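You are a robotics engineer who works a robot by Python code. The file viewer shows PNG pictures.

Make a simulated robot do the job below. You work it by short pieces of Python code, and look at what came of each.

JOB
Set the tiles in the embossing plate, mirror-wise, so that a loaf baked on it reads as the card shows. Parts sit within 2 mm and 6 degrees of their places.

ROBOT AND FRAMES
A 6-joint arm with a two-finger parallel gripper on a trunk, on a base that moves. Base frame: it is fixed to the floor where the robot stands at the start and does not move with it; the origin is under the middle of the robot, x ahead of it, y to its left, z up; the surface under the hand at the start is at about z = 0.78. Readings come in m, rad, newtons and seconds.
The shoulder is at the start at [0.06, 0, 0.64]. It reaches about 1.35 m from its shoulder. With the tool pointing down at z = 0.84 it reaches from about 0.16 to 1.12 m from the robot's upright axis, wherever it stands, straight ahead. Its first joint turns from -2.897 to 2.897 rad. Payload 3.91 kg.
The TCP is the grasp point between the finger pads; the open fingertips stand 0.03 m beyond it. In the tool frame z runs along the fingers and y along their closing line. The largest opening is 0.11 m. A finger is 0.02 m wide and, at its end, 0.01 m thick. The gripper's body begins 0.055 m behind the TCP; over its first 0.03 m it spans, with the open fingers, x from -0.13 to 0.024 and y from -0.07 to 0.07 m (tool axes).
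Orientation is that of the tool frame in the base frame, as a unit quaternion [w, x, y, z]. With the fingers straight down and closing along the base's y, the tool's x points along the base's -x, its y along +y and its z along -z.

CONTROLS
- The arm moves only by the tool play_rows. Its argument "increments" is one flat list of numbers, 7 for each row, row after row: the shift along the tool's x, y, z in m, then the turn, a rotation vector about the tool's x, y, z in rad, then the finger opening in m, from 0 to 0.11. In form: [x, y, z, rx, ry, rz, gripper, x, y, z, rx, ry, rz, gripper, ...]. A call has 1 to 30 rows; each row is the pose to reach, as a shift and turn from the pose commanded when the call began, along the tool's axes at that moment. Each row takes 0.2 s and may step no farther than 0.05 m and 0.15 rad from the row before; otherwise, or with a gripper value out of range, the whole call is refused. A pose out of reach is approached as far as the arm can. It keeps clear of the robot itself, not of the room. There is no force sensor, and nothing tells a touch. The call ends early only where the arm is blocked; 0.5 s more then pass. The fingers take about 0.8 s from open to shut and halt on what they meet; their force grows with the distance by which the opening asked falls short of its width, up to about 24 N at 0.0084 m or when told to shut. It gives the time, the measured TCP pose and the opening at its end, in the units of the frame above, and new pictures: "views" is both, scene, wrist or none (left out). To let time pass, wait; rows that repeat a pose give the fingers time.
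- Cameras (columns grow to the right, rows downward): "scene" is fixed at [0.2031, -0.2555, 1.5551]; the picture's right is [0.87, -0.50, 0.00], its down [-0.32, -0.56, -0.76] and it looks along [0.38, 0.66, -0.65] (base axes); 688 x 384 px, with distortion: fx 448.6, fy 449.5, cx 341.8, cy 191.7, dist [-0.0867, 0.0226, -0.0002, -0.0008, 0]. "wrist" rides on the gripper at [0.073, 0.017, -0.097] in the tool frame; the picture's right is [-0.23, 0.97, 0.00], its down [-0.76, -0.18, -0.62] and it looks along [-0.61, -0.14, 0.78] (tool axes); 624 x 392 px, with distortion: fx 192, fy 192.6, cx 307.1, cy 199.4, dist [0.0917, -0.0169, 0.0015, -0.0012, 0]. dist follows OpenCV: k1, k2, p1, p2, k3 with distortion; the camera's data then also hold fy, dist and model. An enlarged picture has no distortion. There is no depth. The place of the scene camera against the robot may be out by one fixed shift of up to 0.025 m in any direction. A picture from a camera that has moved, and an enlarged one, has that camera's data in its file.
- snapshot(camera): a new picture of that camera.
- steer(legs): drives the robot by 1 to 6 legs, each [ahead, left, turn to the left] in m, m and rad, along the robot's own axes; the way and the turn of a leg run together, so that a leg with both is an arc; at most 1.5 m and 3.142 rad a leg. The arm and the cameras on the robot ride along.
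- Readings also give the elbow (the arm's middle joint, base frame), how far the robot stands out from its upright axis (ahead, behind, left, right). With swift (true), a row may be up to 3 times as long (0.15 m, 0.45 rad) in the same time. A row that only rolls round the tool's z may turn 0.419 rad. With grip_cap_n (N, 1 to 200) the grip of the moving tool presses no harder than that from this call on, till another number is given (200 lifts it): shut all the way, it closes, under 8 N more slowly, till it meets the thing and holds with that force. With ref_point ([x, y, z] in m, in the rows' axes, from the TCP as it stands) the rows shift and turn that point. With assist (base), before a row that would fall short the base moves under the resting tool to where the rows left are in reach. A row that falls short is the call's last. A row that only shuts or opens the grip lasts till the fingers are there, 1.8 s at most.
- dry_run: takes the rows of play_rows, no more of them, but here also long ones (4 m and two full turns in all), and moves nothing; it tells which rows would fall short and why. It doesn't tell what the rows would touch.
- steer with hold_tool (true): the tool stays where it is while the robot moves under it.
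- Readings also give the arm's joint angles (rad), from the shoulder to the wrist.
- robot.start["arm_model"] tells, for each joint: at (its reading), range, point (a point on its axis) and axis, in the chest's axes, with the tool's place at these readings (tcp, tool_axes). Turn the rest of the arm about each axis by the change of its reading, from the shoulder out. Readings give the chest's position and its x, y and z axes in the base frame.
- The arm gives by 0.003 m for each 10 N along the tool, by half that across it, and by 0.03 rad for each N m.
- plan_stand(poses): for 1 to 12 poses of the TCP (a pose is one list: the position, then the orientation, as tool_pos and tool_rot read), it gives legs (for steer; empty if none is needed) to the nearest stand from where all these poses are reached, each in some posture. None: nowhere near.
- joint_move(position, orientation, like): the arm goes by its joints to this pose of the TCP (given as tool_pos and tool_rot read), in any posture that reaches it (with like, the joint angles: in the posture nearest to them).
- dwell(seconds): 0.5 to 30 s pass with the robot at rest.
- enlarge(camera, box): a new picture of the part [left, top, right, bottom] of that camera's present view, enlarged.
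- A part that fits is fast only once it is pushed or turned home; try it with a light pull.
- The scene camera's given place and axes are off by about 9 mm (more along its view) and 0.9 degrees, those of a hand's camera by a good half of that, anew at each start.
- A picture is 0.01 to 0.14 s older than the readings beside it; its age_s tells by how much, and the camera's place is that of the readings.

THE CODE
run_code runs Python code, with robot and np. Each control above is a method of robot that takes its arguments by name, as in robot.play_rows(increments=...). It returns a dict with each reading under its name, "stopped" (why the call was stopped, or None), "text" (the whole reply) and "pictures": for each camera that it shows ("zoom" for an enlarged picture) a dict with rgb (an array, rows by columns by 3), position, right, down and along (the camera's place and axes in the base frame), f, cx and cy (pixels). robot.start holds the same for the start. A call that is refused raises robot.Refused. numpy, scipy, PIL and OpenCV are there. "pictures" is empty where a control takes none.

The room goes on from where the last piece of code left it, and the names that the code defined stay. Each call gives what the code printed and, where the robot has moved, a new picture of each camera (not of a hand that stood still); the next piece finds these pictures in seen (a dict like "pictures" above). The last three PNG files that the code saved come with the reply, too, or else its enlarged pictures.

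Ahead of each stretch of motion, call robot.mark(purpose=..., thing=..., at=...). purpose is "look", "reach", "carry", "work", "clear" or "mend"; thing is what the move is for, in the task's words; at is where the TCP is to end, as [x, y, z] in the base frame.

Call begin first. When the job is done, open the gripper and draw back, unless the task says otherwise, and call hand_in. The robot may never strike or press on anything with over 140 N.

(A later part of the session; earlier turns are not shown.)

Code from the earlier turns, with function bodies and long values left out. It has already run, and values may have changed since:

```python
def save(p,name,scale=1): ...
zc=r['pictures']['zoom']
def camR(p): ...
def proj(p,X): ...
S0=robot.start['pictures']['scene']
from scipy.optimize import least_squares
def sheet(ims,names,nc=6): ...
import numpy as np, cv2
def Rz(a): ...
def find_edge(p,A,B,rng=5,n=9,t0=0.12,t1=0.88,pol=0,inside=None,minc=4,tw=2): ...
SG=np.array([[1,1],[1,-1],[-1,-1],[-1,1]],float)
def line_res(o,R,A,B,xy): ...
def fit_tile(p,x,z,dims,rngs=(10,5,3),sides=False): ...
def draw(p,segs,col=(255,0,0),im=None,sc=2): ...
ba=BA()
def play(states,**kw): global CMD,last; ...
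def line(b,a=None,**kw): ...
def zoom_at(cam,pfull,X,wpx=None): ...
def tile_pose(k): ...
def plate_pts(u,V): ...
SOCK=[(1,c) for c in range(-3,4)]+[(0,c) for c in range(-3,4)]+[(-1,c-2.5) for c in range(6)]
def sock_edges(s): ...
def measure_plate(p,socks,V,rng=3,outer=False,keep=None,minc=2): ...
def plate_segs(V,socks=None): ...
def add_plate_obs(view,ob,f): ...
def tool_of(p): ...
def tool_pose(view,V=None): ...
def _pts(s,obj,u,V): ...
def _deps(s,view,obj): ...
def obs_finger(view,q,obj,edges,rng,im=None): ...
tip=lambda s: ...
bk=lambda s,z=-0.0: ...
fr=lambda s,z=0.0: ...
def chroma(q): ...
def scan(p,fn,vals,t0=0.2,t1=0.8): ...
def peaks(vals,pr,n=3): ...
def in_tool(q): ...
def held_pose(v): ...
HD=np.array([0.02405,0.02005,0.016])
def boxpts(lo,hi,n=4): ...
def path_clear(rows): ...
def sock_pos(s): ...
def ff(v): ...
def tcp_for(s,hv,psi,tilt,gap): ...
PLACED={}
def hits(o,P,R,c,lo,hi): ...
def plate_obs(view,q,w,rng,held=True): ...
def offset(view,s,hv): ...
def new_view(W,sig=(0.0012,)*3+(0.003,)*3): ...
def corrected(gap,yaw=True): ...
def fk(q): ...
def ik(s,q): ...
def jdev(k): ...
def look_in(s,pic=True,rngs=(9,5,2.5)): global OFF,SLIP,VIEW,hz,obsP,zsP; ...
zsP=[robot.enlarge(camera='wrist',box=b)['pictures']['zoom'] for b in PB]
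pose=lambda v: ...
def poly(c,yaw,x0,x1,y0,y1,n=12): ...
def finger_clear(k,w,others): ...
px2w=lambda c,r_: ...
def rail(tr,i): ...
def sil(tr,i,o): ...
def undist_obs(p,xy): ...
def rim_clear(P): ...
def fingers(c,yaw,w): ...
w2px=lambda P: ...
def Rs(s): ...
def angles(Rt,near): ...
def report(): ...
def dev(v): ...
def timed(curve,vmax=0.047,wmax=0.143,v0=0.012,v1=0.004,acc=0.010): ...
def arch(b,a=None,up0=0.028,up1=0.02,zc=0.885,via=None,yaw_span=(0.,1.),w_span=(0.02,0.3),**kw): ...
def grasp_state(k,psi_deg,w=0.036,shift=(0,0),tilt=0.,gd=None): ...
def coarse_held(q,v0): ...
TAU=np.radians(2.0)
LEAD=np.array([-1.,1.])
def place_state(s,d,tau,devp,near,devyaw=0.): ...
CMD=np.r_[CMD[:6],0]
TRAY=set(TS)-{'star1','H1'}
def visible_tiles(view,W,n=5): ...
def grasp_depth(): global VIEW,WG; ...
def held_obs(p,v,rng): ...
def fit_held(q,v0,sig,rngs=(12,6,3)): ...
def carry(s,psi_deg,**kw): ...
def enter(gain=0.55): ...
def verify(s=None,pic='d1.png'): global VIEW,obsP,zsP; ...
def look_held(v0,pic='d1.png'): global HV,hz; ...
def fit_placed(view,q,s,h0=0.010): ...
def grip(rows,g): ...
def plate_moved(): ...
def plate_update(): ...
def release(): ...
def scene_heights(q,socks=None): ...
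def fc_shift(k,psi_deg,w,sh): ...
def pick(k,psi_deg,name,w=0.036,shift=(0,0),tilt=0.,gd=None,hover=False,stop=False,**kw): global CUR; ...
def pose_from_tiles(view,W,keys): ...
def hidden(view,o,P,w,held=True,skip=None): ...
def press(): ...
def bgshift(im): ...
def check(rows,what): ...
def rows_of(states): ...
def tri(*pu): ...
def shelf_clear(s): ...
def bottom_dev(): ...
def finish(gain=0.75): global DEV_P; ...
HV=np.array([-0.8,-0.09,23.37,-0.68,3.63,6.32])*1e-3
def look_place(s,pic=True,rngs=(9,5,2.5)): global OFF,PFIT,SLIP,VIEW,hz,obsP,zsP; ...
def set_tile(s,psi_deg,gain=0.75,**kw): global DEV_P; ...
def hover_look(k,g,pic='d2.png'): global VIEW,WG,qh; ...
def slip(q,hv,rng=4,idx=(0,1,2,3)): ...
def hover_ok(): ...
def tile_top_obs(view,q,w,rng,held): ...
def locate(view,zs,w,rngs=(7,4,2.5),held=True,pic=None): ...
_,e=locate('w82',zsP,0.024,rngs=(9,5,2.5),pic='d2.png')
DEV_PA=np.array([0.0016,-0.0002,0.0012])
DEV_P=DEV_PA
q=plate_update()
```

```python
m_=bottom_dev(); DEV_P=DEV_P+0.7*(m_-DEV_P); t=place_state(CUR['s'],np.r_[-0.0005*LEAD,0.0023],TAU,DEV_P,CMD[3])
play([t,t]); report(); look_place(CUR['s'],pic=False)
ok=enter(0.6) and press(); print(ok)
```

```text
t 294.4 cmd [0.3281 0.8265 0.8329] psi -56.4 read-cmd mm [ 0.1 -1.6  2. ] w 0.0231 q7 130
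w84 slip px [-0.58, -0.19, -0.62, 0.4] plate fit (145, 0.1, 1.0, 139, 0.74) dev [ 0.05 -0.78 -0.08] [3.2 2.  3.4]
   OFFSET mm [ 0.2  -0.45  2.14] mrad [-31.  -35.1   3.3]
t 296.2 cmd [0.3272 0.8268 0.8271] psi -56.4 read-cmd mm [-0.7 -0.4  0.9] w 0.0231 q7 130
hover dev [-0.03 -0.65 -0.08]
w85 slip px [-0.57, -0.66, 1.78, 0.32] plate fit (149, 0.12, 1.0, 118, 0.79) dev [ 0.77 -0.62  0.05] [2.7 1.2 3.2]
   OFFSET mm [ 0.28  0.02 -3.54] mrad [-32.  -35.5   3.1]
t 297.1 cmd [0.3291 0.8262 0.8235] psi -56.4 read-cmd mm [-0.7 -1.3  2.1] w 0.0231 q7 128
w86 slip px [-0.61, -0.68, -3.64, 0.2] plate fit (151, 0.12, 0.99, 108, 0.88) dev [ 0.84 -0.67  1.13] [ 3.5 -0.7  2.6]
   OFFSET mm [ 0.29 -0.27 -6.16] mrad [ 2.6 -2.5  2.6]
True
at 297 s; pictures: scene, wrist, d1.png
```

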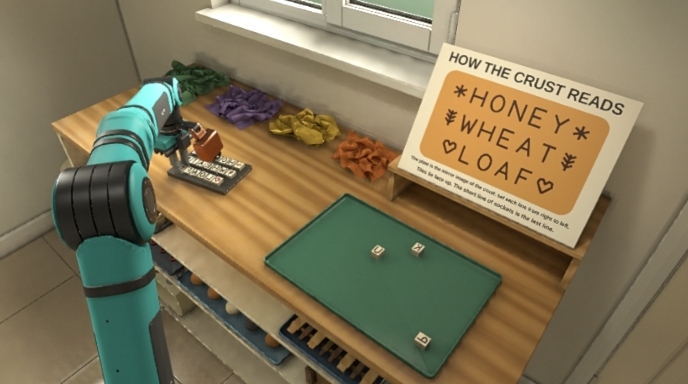

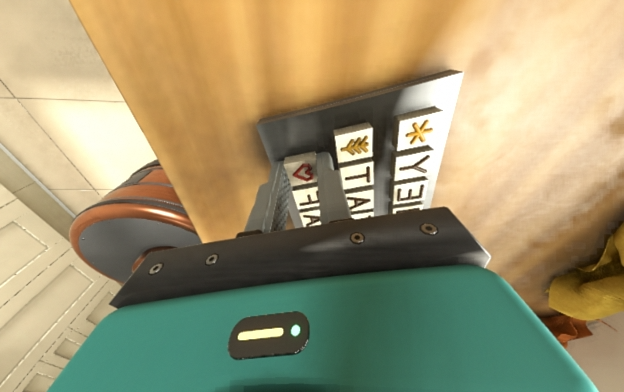

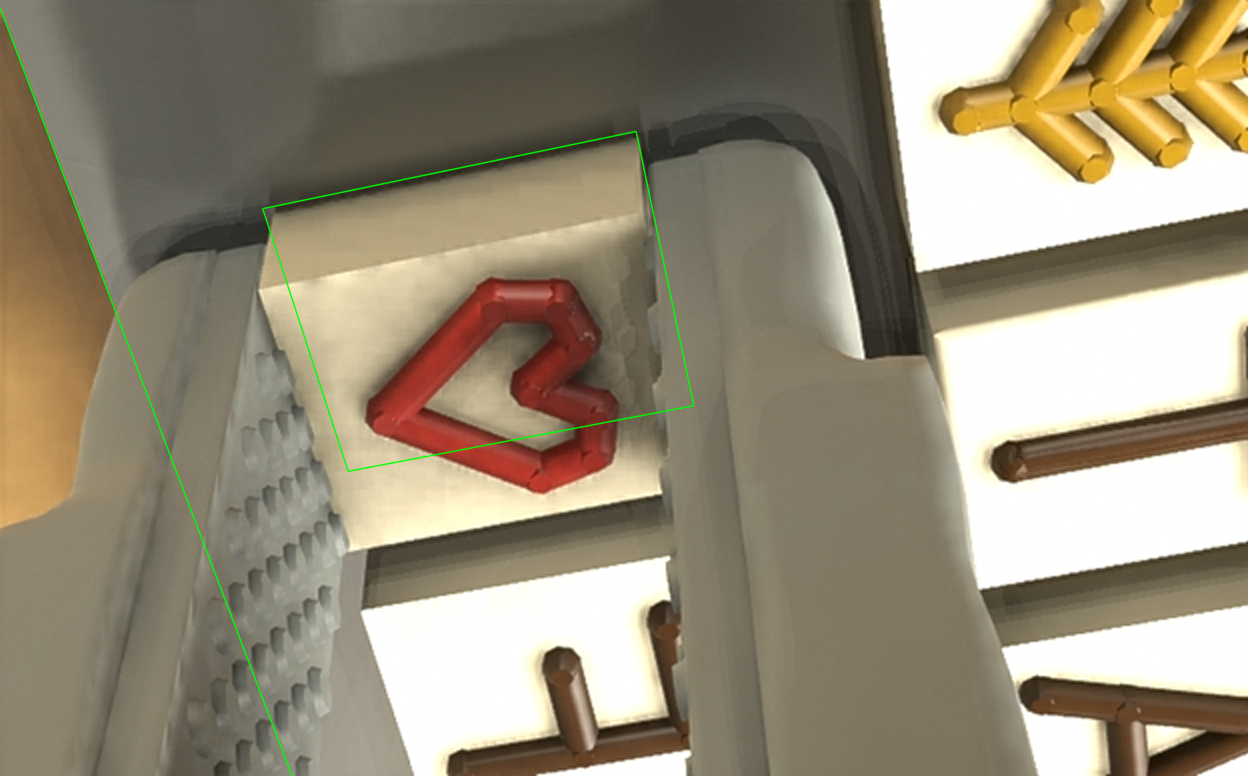

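```python
o=CMD.copy(); o[2]+=0.0006; o[5]=0.030
u=o.copy(); u[2]=1.0
rows=line(u,a=o,v0=0.006,v1=0.008,acc=0.006); rows[:,5]=np.where(rows[:,2]>o[2]+0.045,0.11,0.030)
robot.mark(purpose='clear',thing='embossing plate',at=[float(v) for v in u[:3]])
play([o,o]+list(rows)); report(); PLACED[(-1,2.5)]='heart1'; TRAY.discard('heart1')
q=plate_update(); scene_heights(q); save(q,'d1.png',2)
p=ba.fix('S',q); pl=ba.val['plate']; res=0.0002
A,B=np.meshgrid(np.arange(0.07,-0.07,-res),np.arange(0.105,-0.105,-res),indexing='ij')
X=np.c_[A.ravel(),B.ravel(),np.full(A.size,0.0107)]@Rz(pl[2]).T+[pl[0],pl[1],pl[3]]
uv=proj(p,X).reshape(A.shape+(2,)).astype(np.float32); top=cv2.remap(np.asarray(q['rgb']).astype(np.uint8),uv[...,0],uv[...,1],cv2.INTER_CUBIC)
save(np.vstack([top,top[:,::-1]]),'d2.png')
for k in TRAY:
    z_=zoom_at('scene',ba.fix('S',S0),tile_pose(k)[1]); x,ob,e=fit_tile(ba.fix('S',z_),ba.val['t_'+k],ba.val['zt'][0],ba.val['dims'],rngs=(5,3)); print(k,'moved mm',((x-ba.val['t_'+k])*1e3).round(1))
cz=robot.enlarge(camera='scene',box=[385,35,655,255])['pictures']['zoom']
print('card shift px',cv2.phaseCorrelate(np.asarray(zc['rgb'])[40:330,220:560].mean(2),np.asarray(cz['rgb'])[40:330,220:560].mean(2))[0])
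```

```text
t 300.3 cmd [0.3291 0.8262 1.    ] psi -56.4 read-cmd mm [ 1.7 -0.9  0.9] w 0.1099 q7 128
plate shift mm, mrad [ 0.49  0.35 -4.08] total [ 2.27  2.63 -3.28] 89 res 0.05 True
top mm, side mm, turn deg: {'star1': (10.0, 0.2, 0.1, 36), 'H1': (10.1, -0.0, 0.1, 36), 'O2': (10.0, 0.2, 0.0, 36), 'N': (10.2, 0.1, -0.0, 36), 'E1': (10.2, -0.0, -0.1, 36), 'Y': (9.9, 0.0, -0.1, 36), 'star2': (9.9, 0.1, 0.2, 36), 'wheat2': (10.1, 0.4, 0.1, 36), 'W': (10.3, -0.0, 0.1, 36), 'H2': (10.3, -0.0, 0.1, 36), 'E2': (10.3, -0.0, -0.1, 36), 'A1': (10.0, 0.4, -0.0, 36), 'T': (10.1, 0.5, -0.5, 36), 'wheat1': (10.1, 0.3, 0.3, 36), 'heart2': (10.1, -0.2, -0.1, 36), 'L': (9.8, 0.2, 0.0, 36), 'O1': (10.3, 0.0, 0.1, 36), 'A2': (10.1, -0.3, -0.0, 36), 'F': (9.8, 0.0, -0.3, 36), 'heart1': (10.0, 0.2, 0.2, 36)}
U moved mm [ 0.1 -0.  -0.1]
K moved mm [-0.1 -0.  -0. ]
P moved mm [-0.1 -0.   0.1]
card shift px (-0.0003541507201987315, -0.005431667598230661)
at 300 s; pictures: scene, wrist, d1.png, d2.png
```

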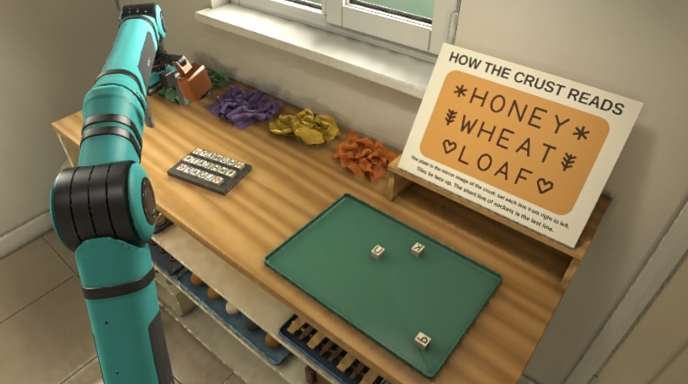

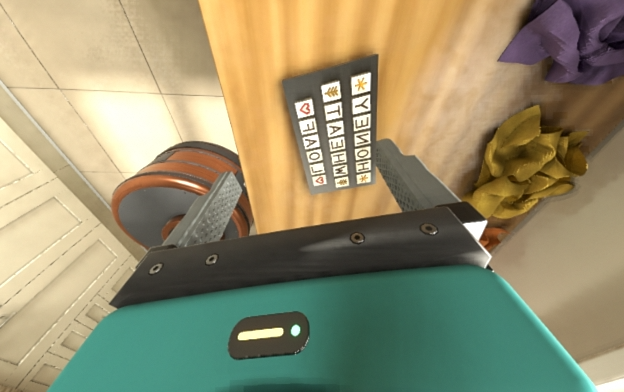

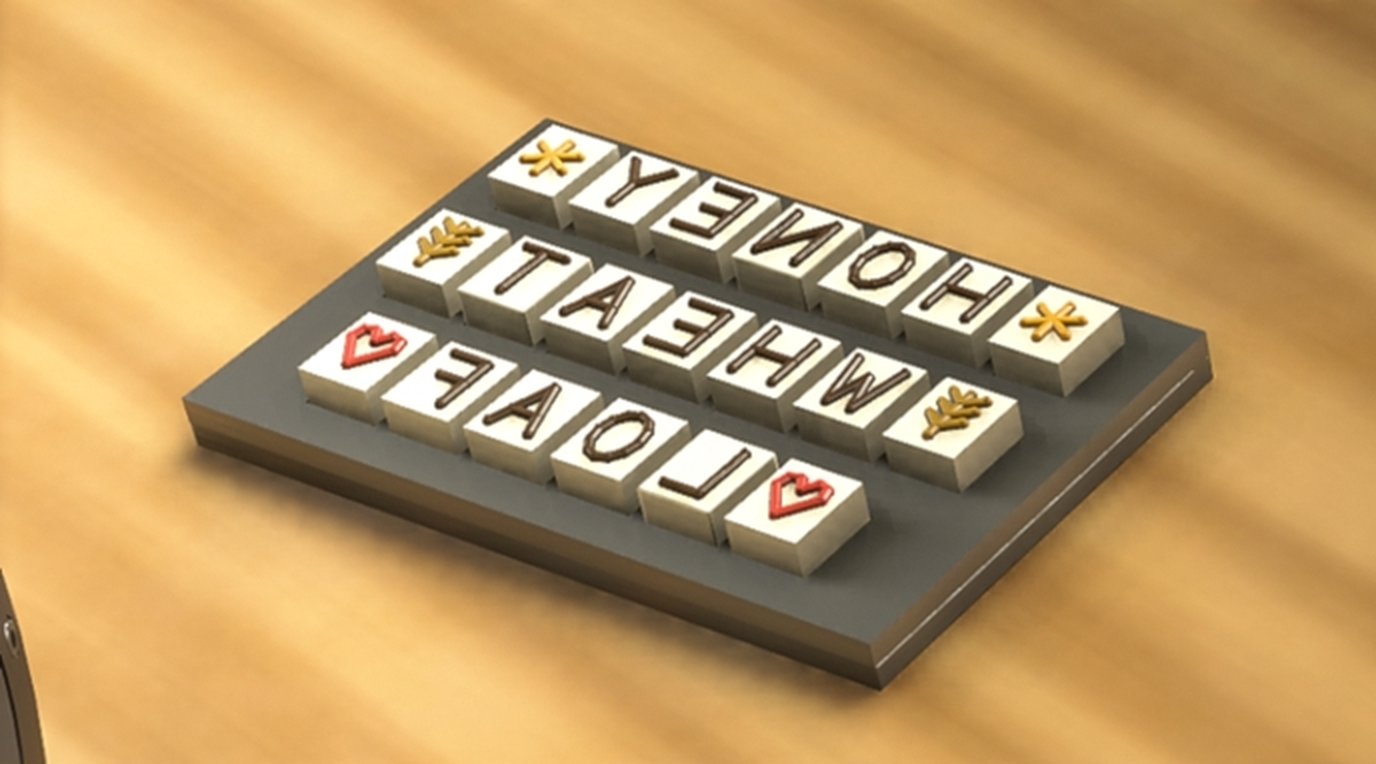

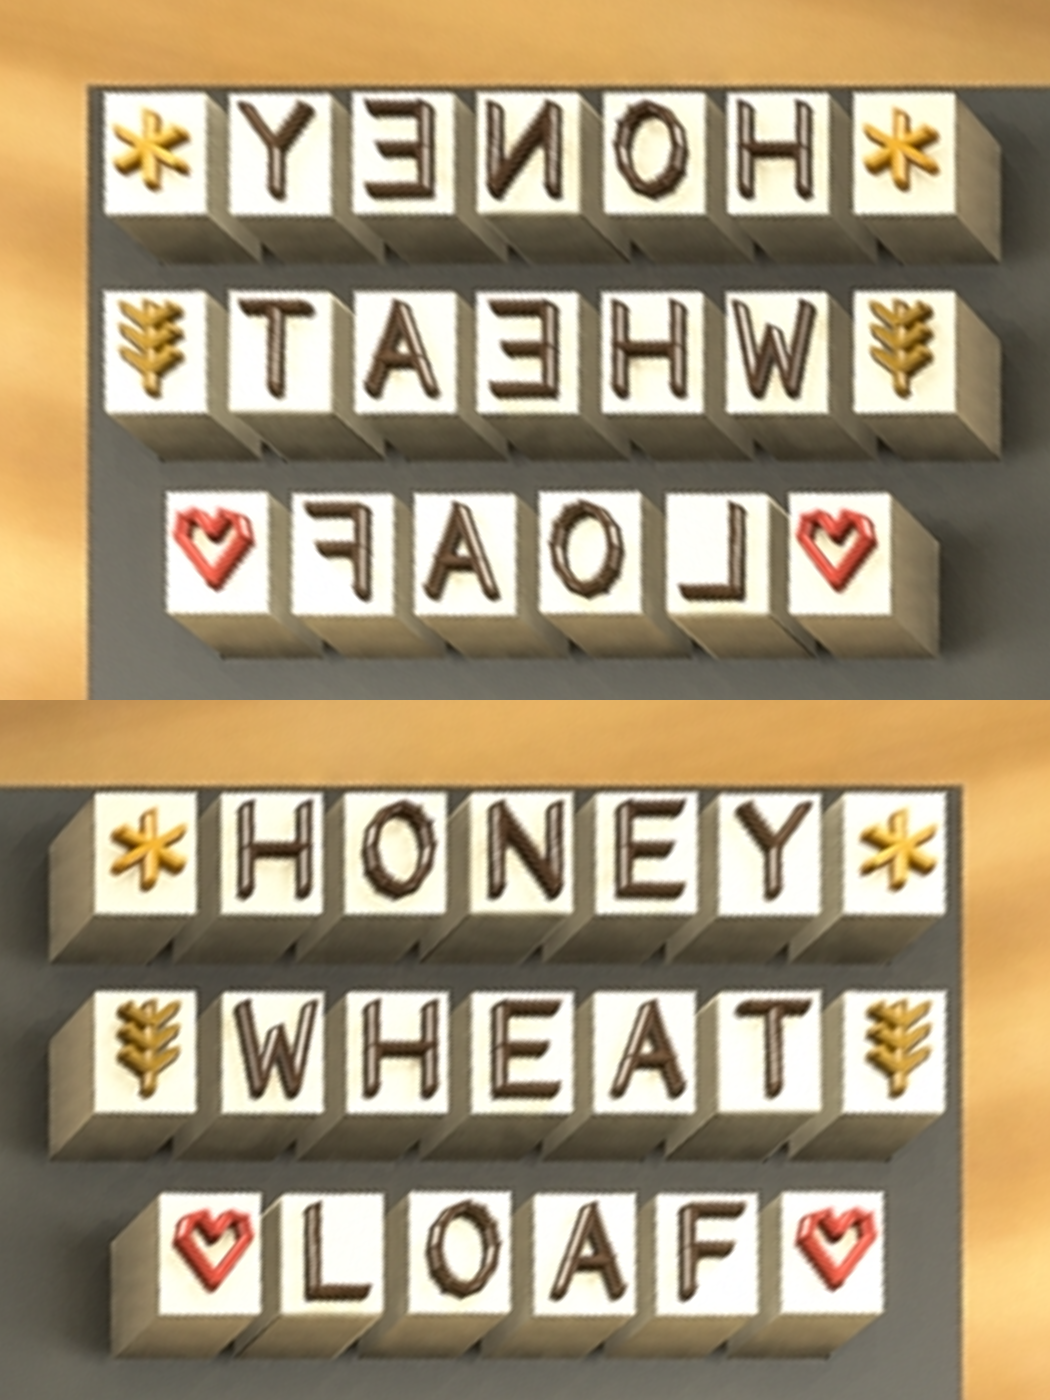

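Request:
hand_in()

```text
Handed in.
```

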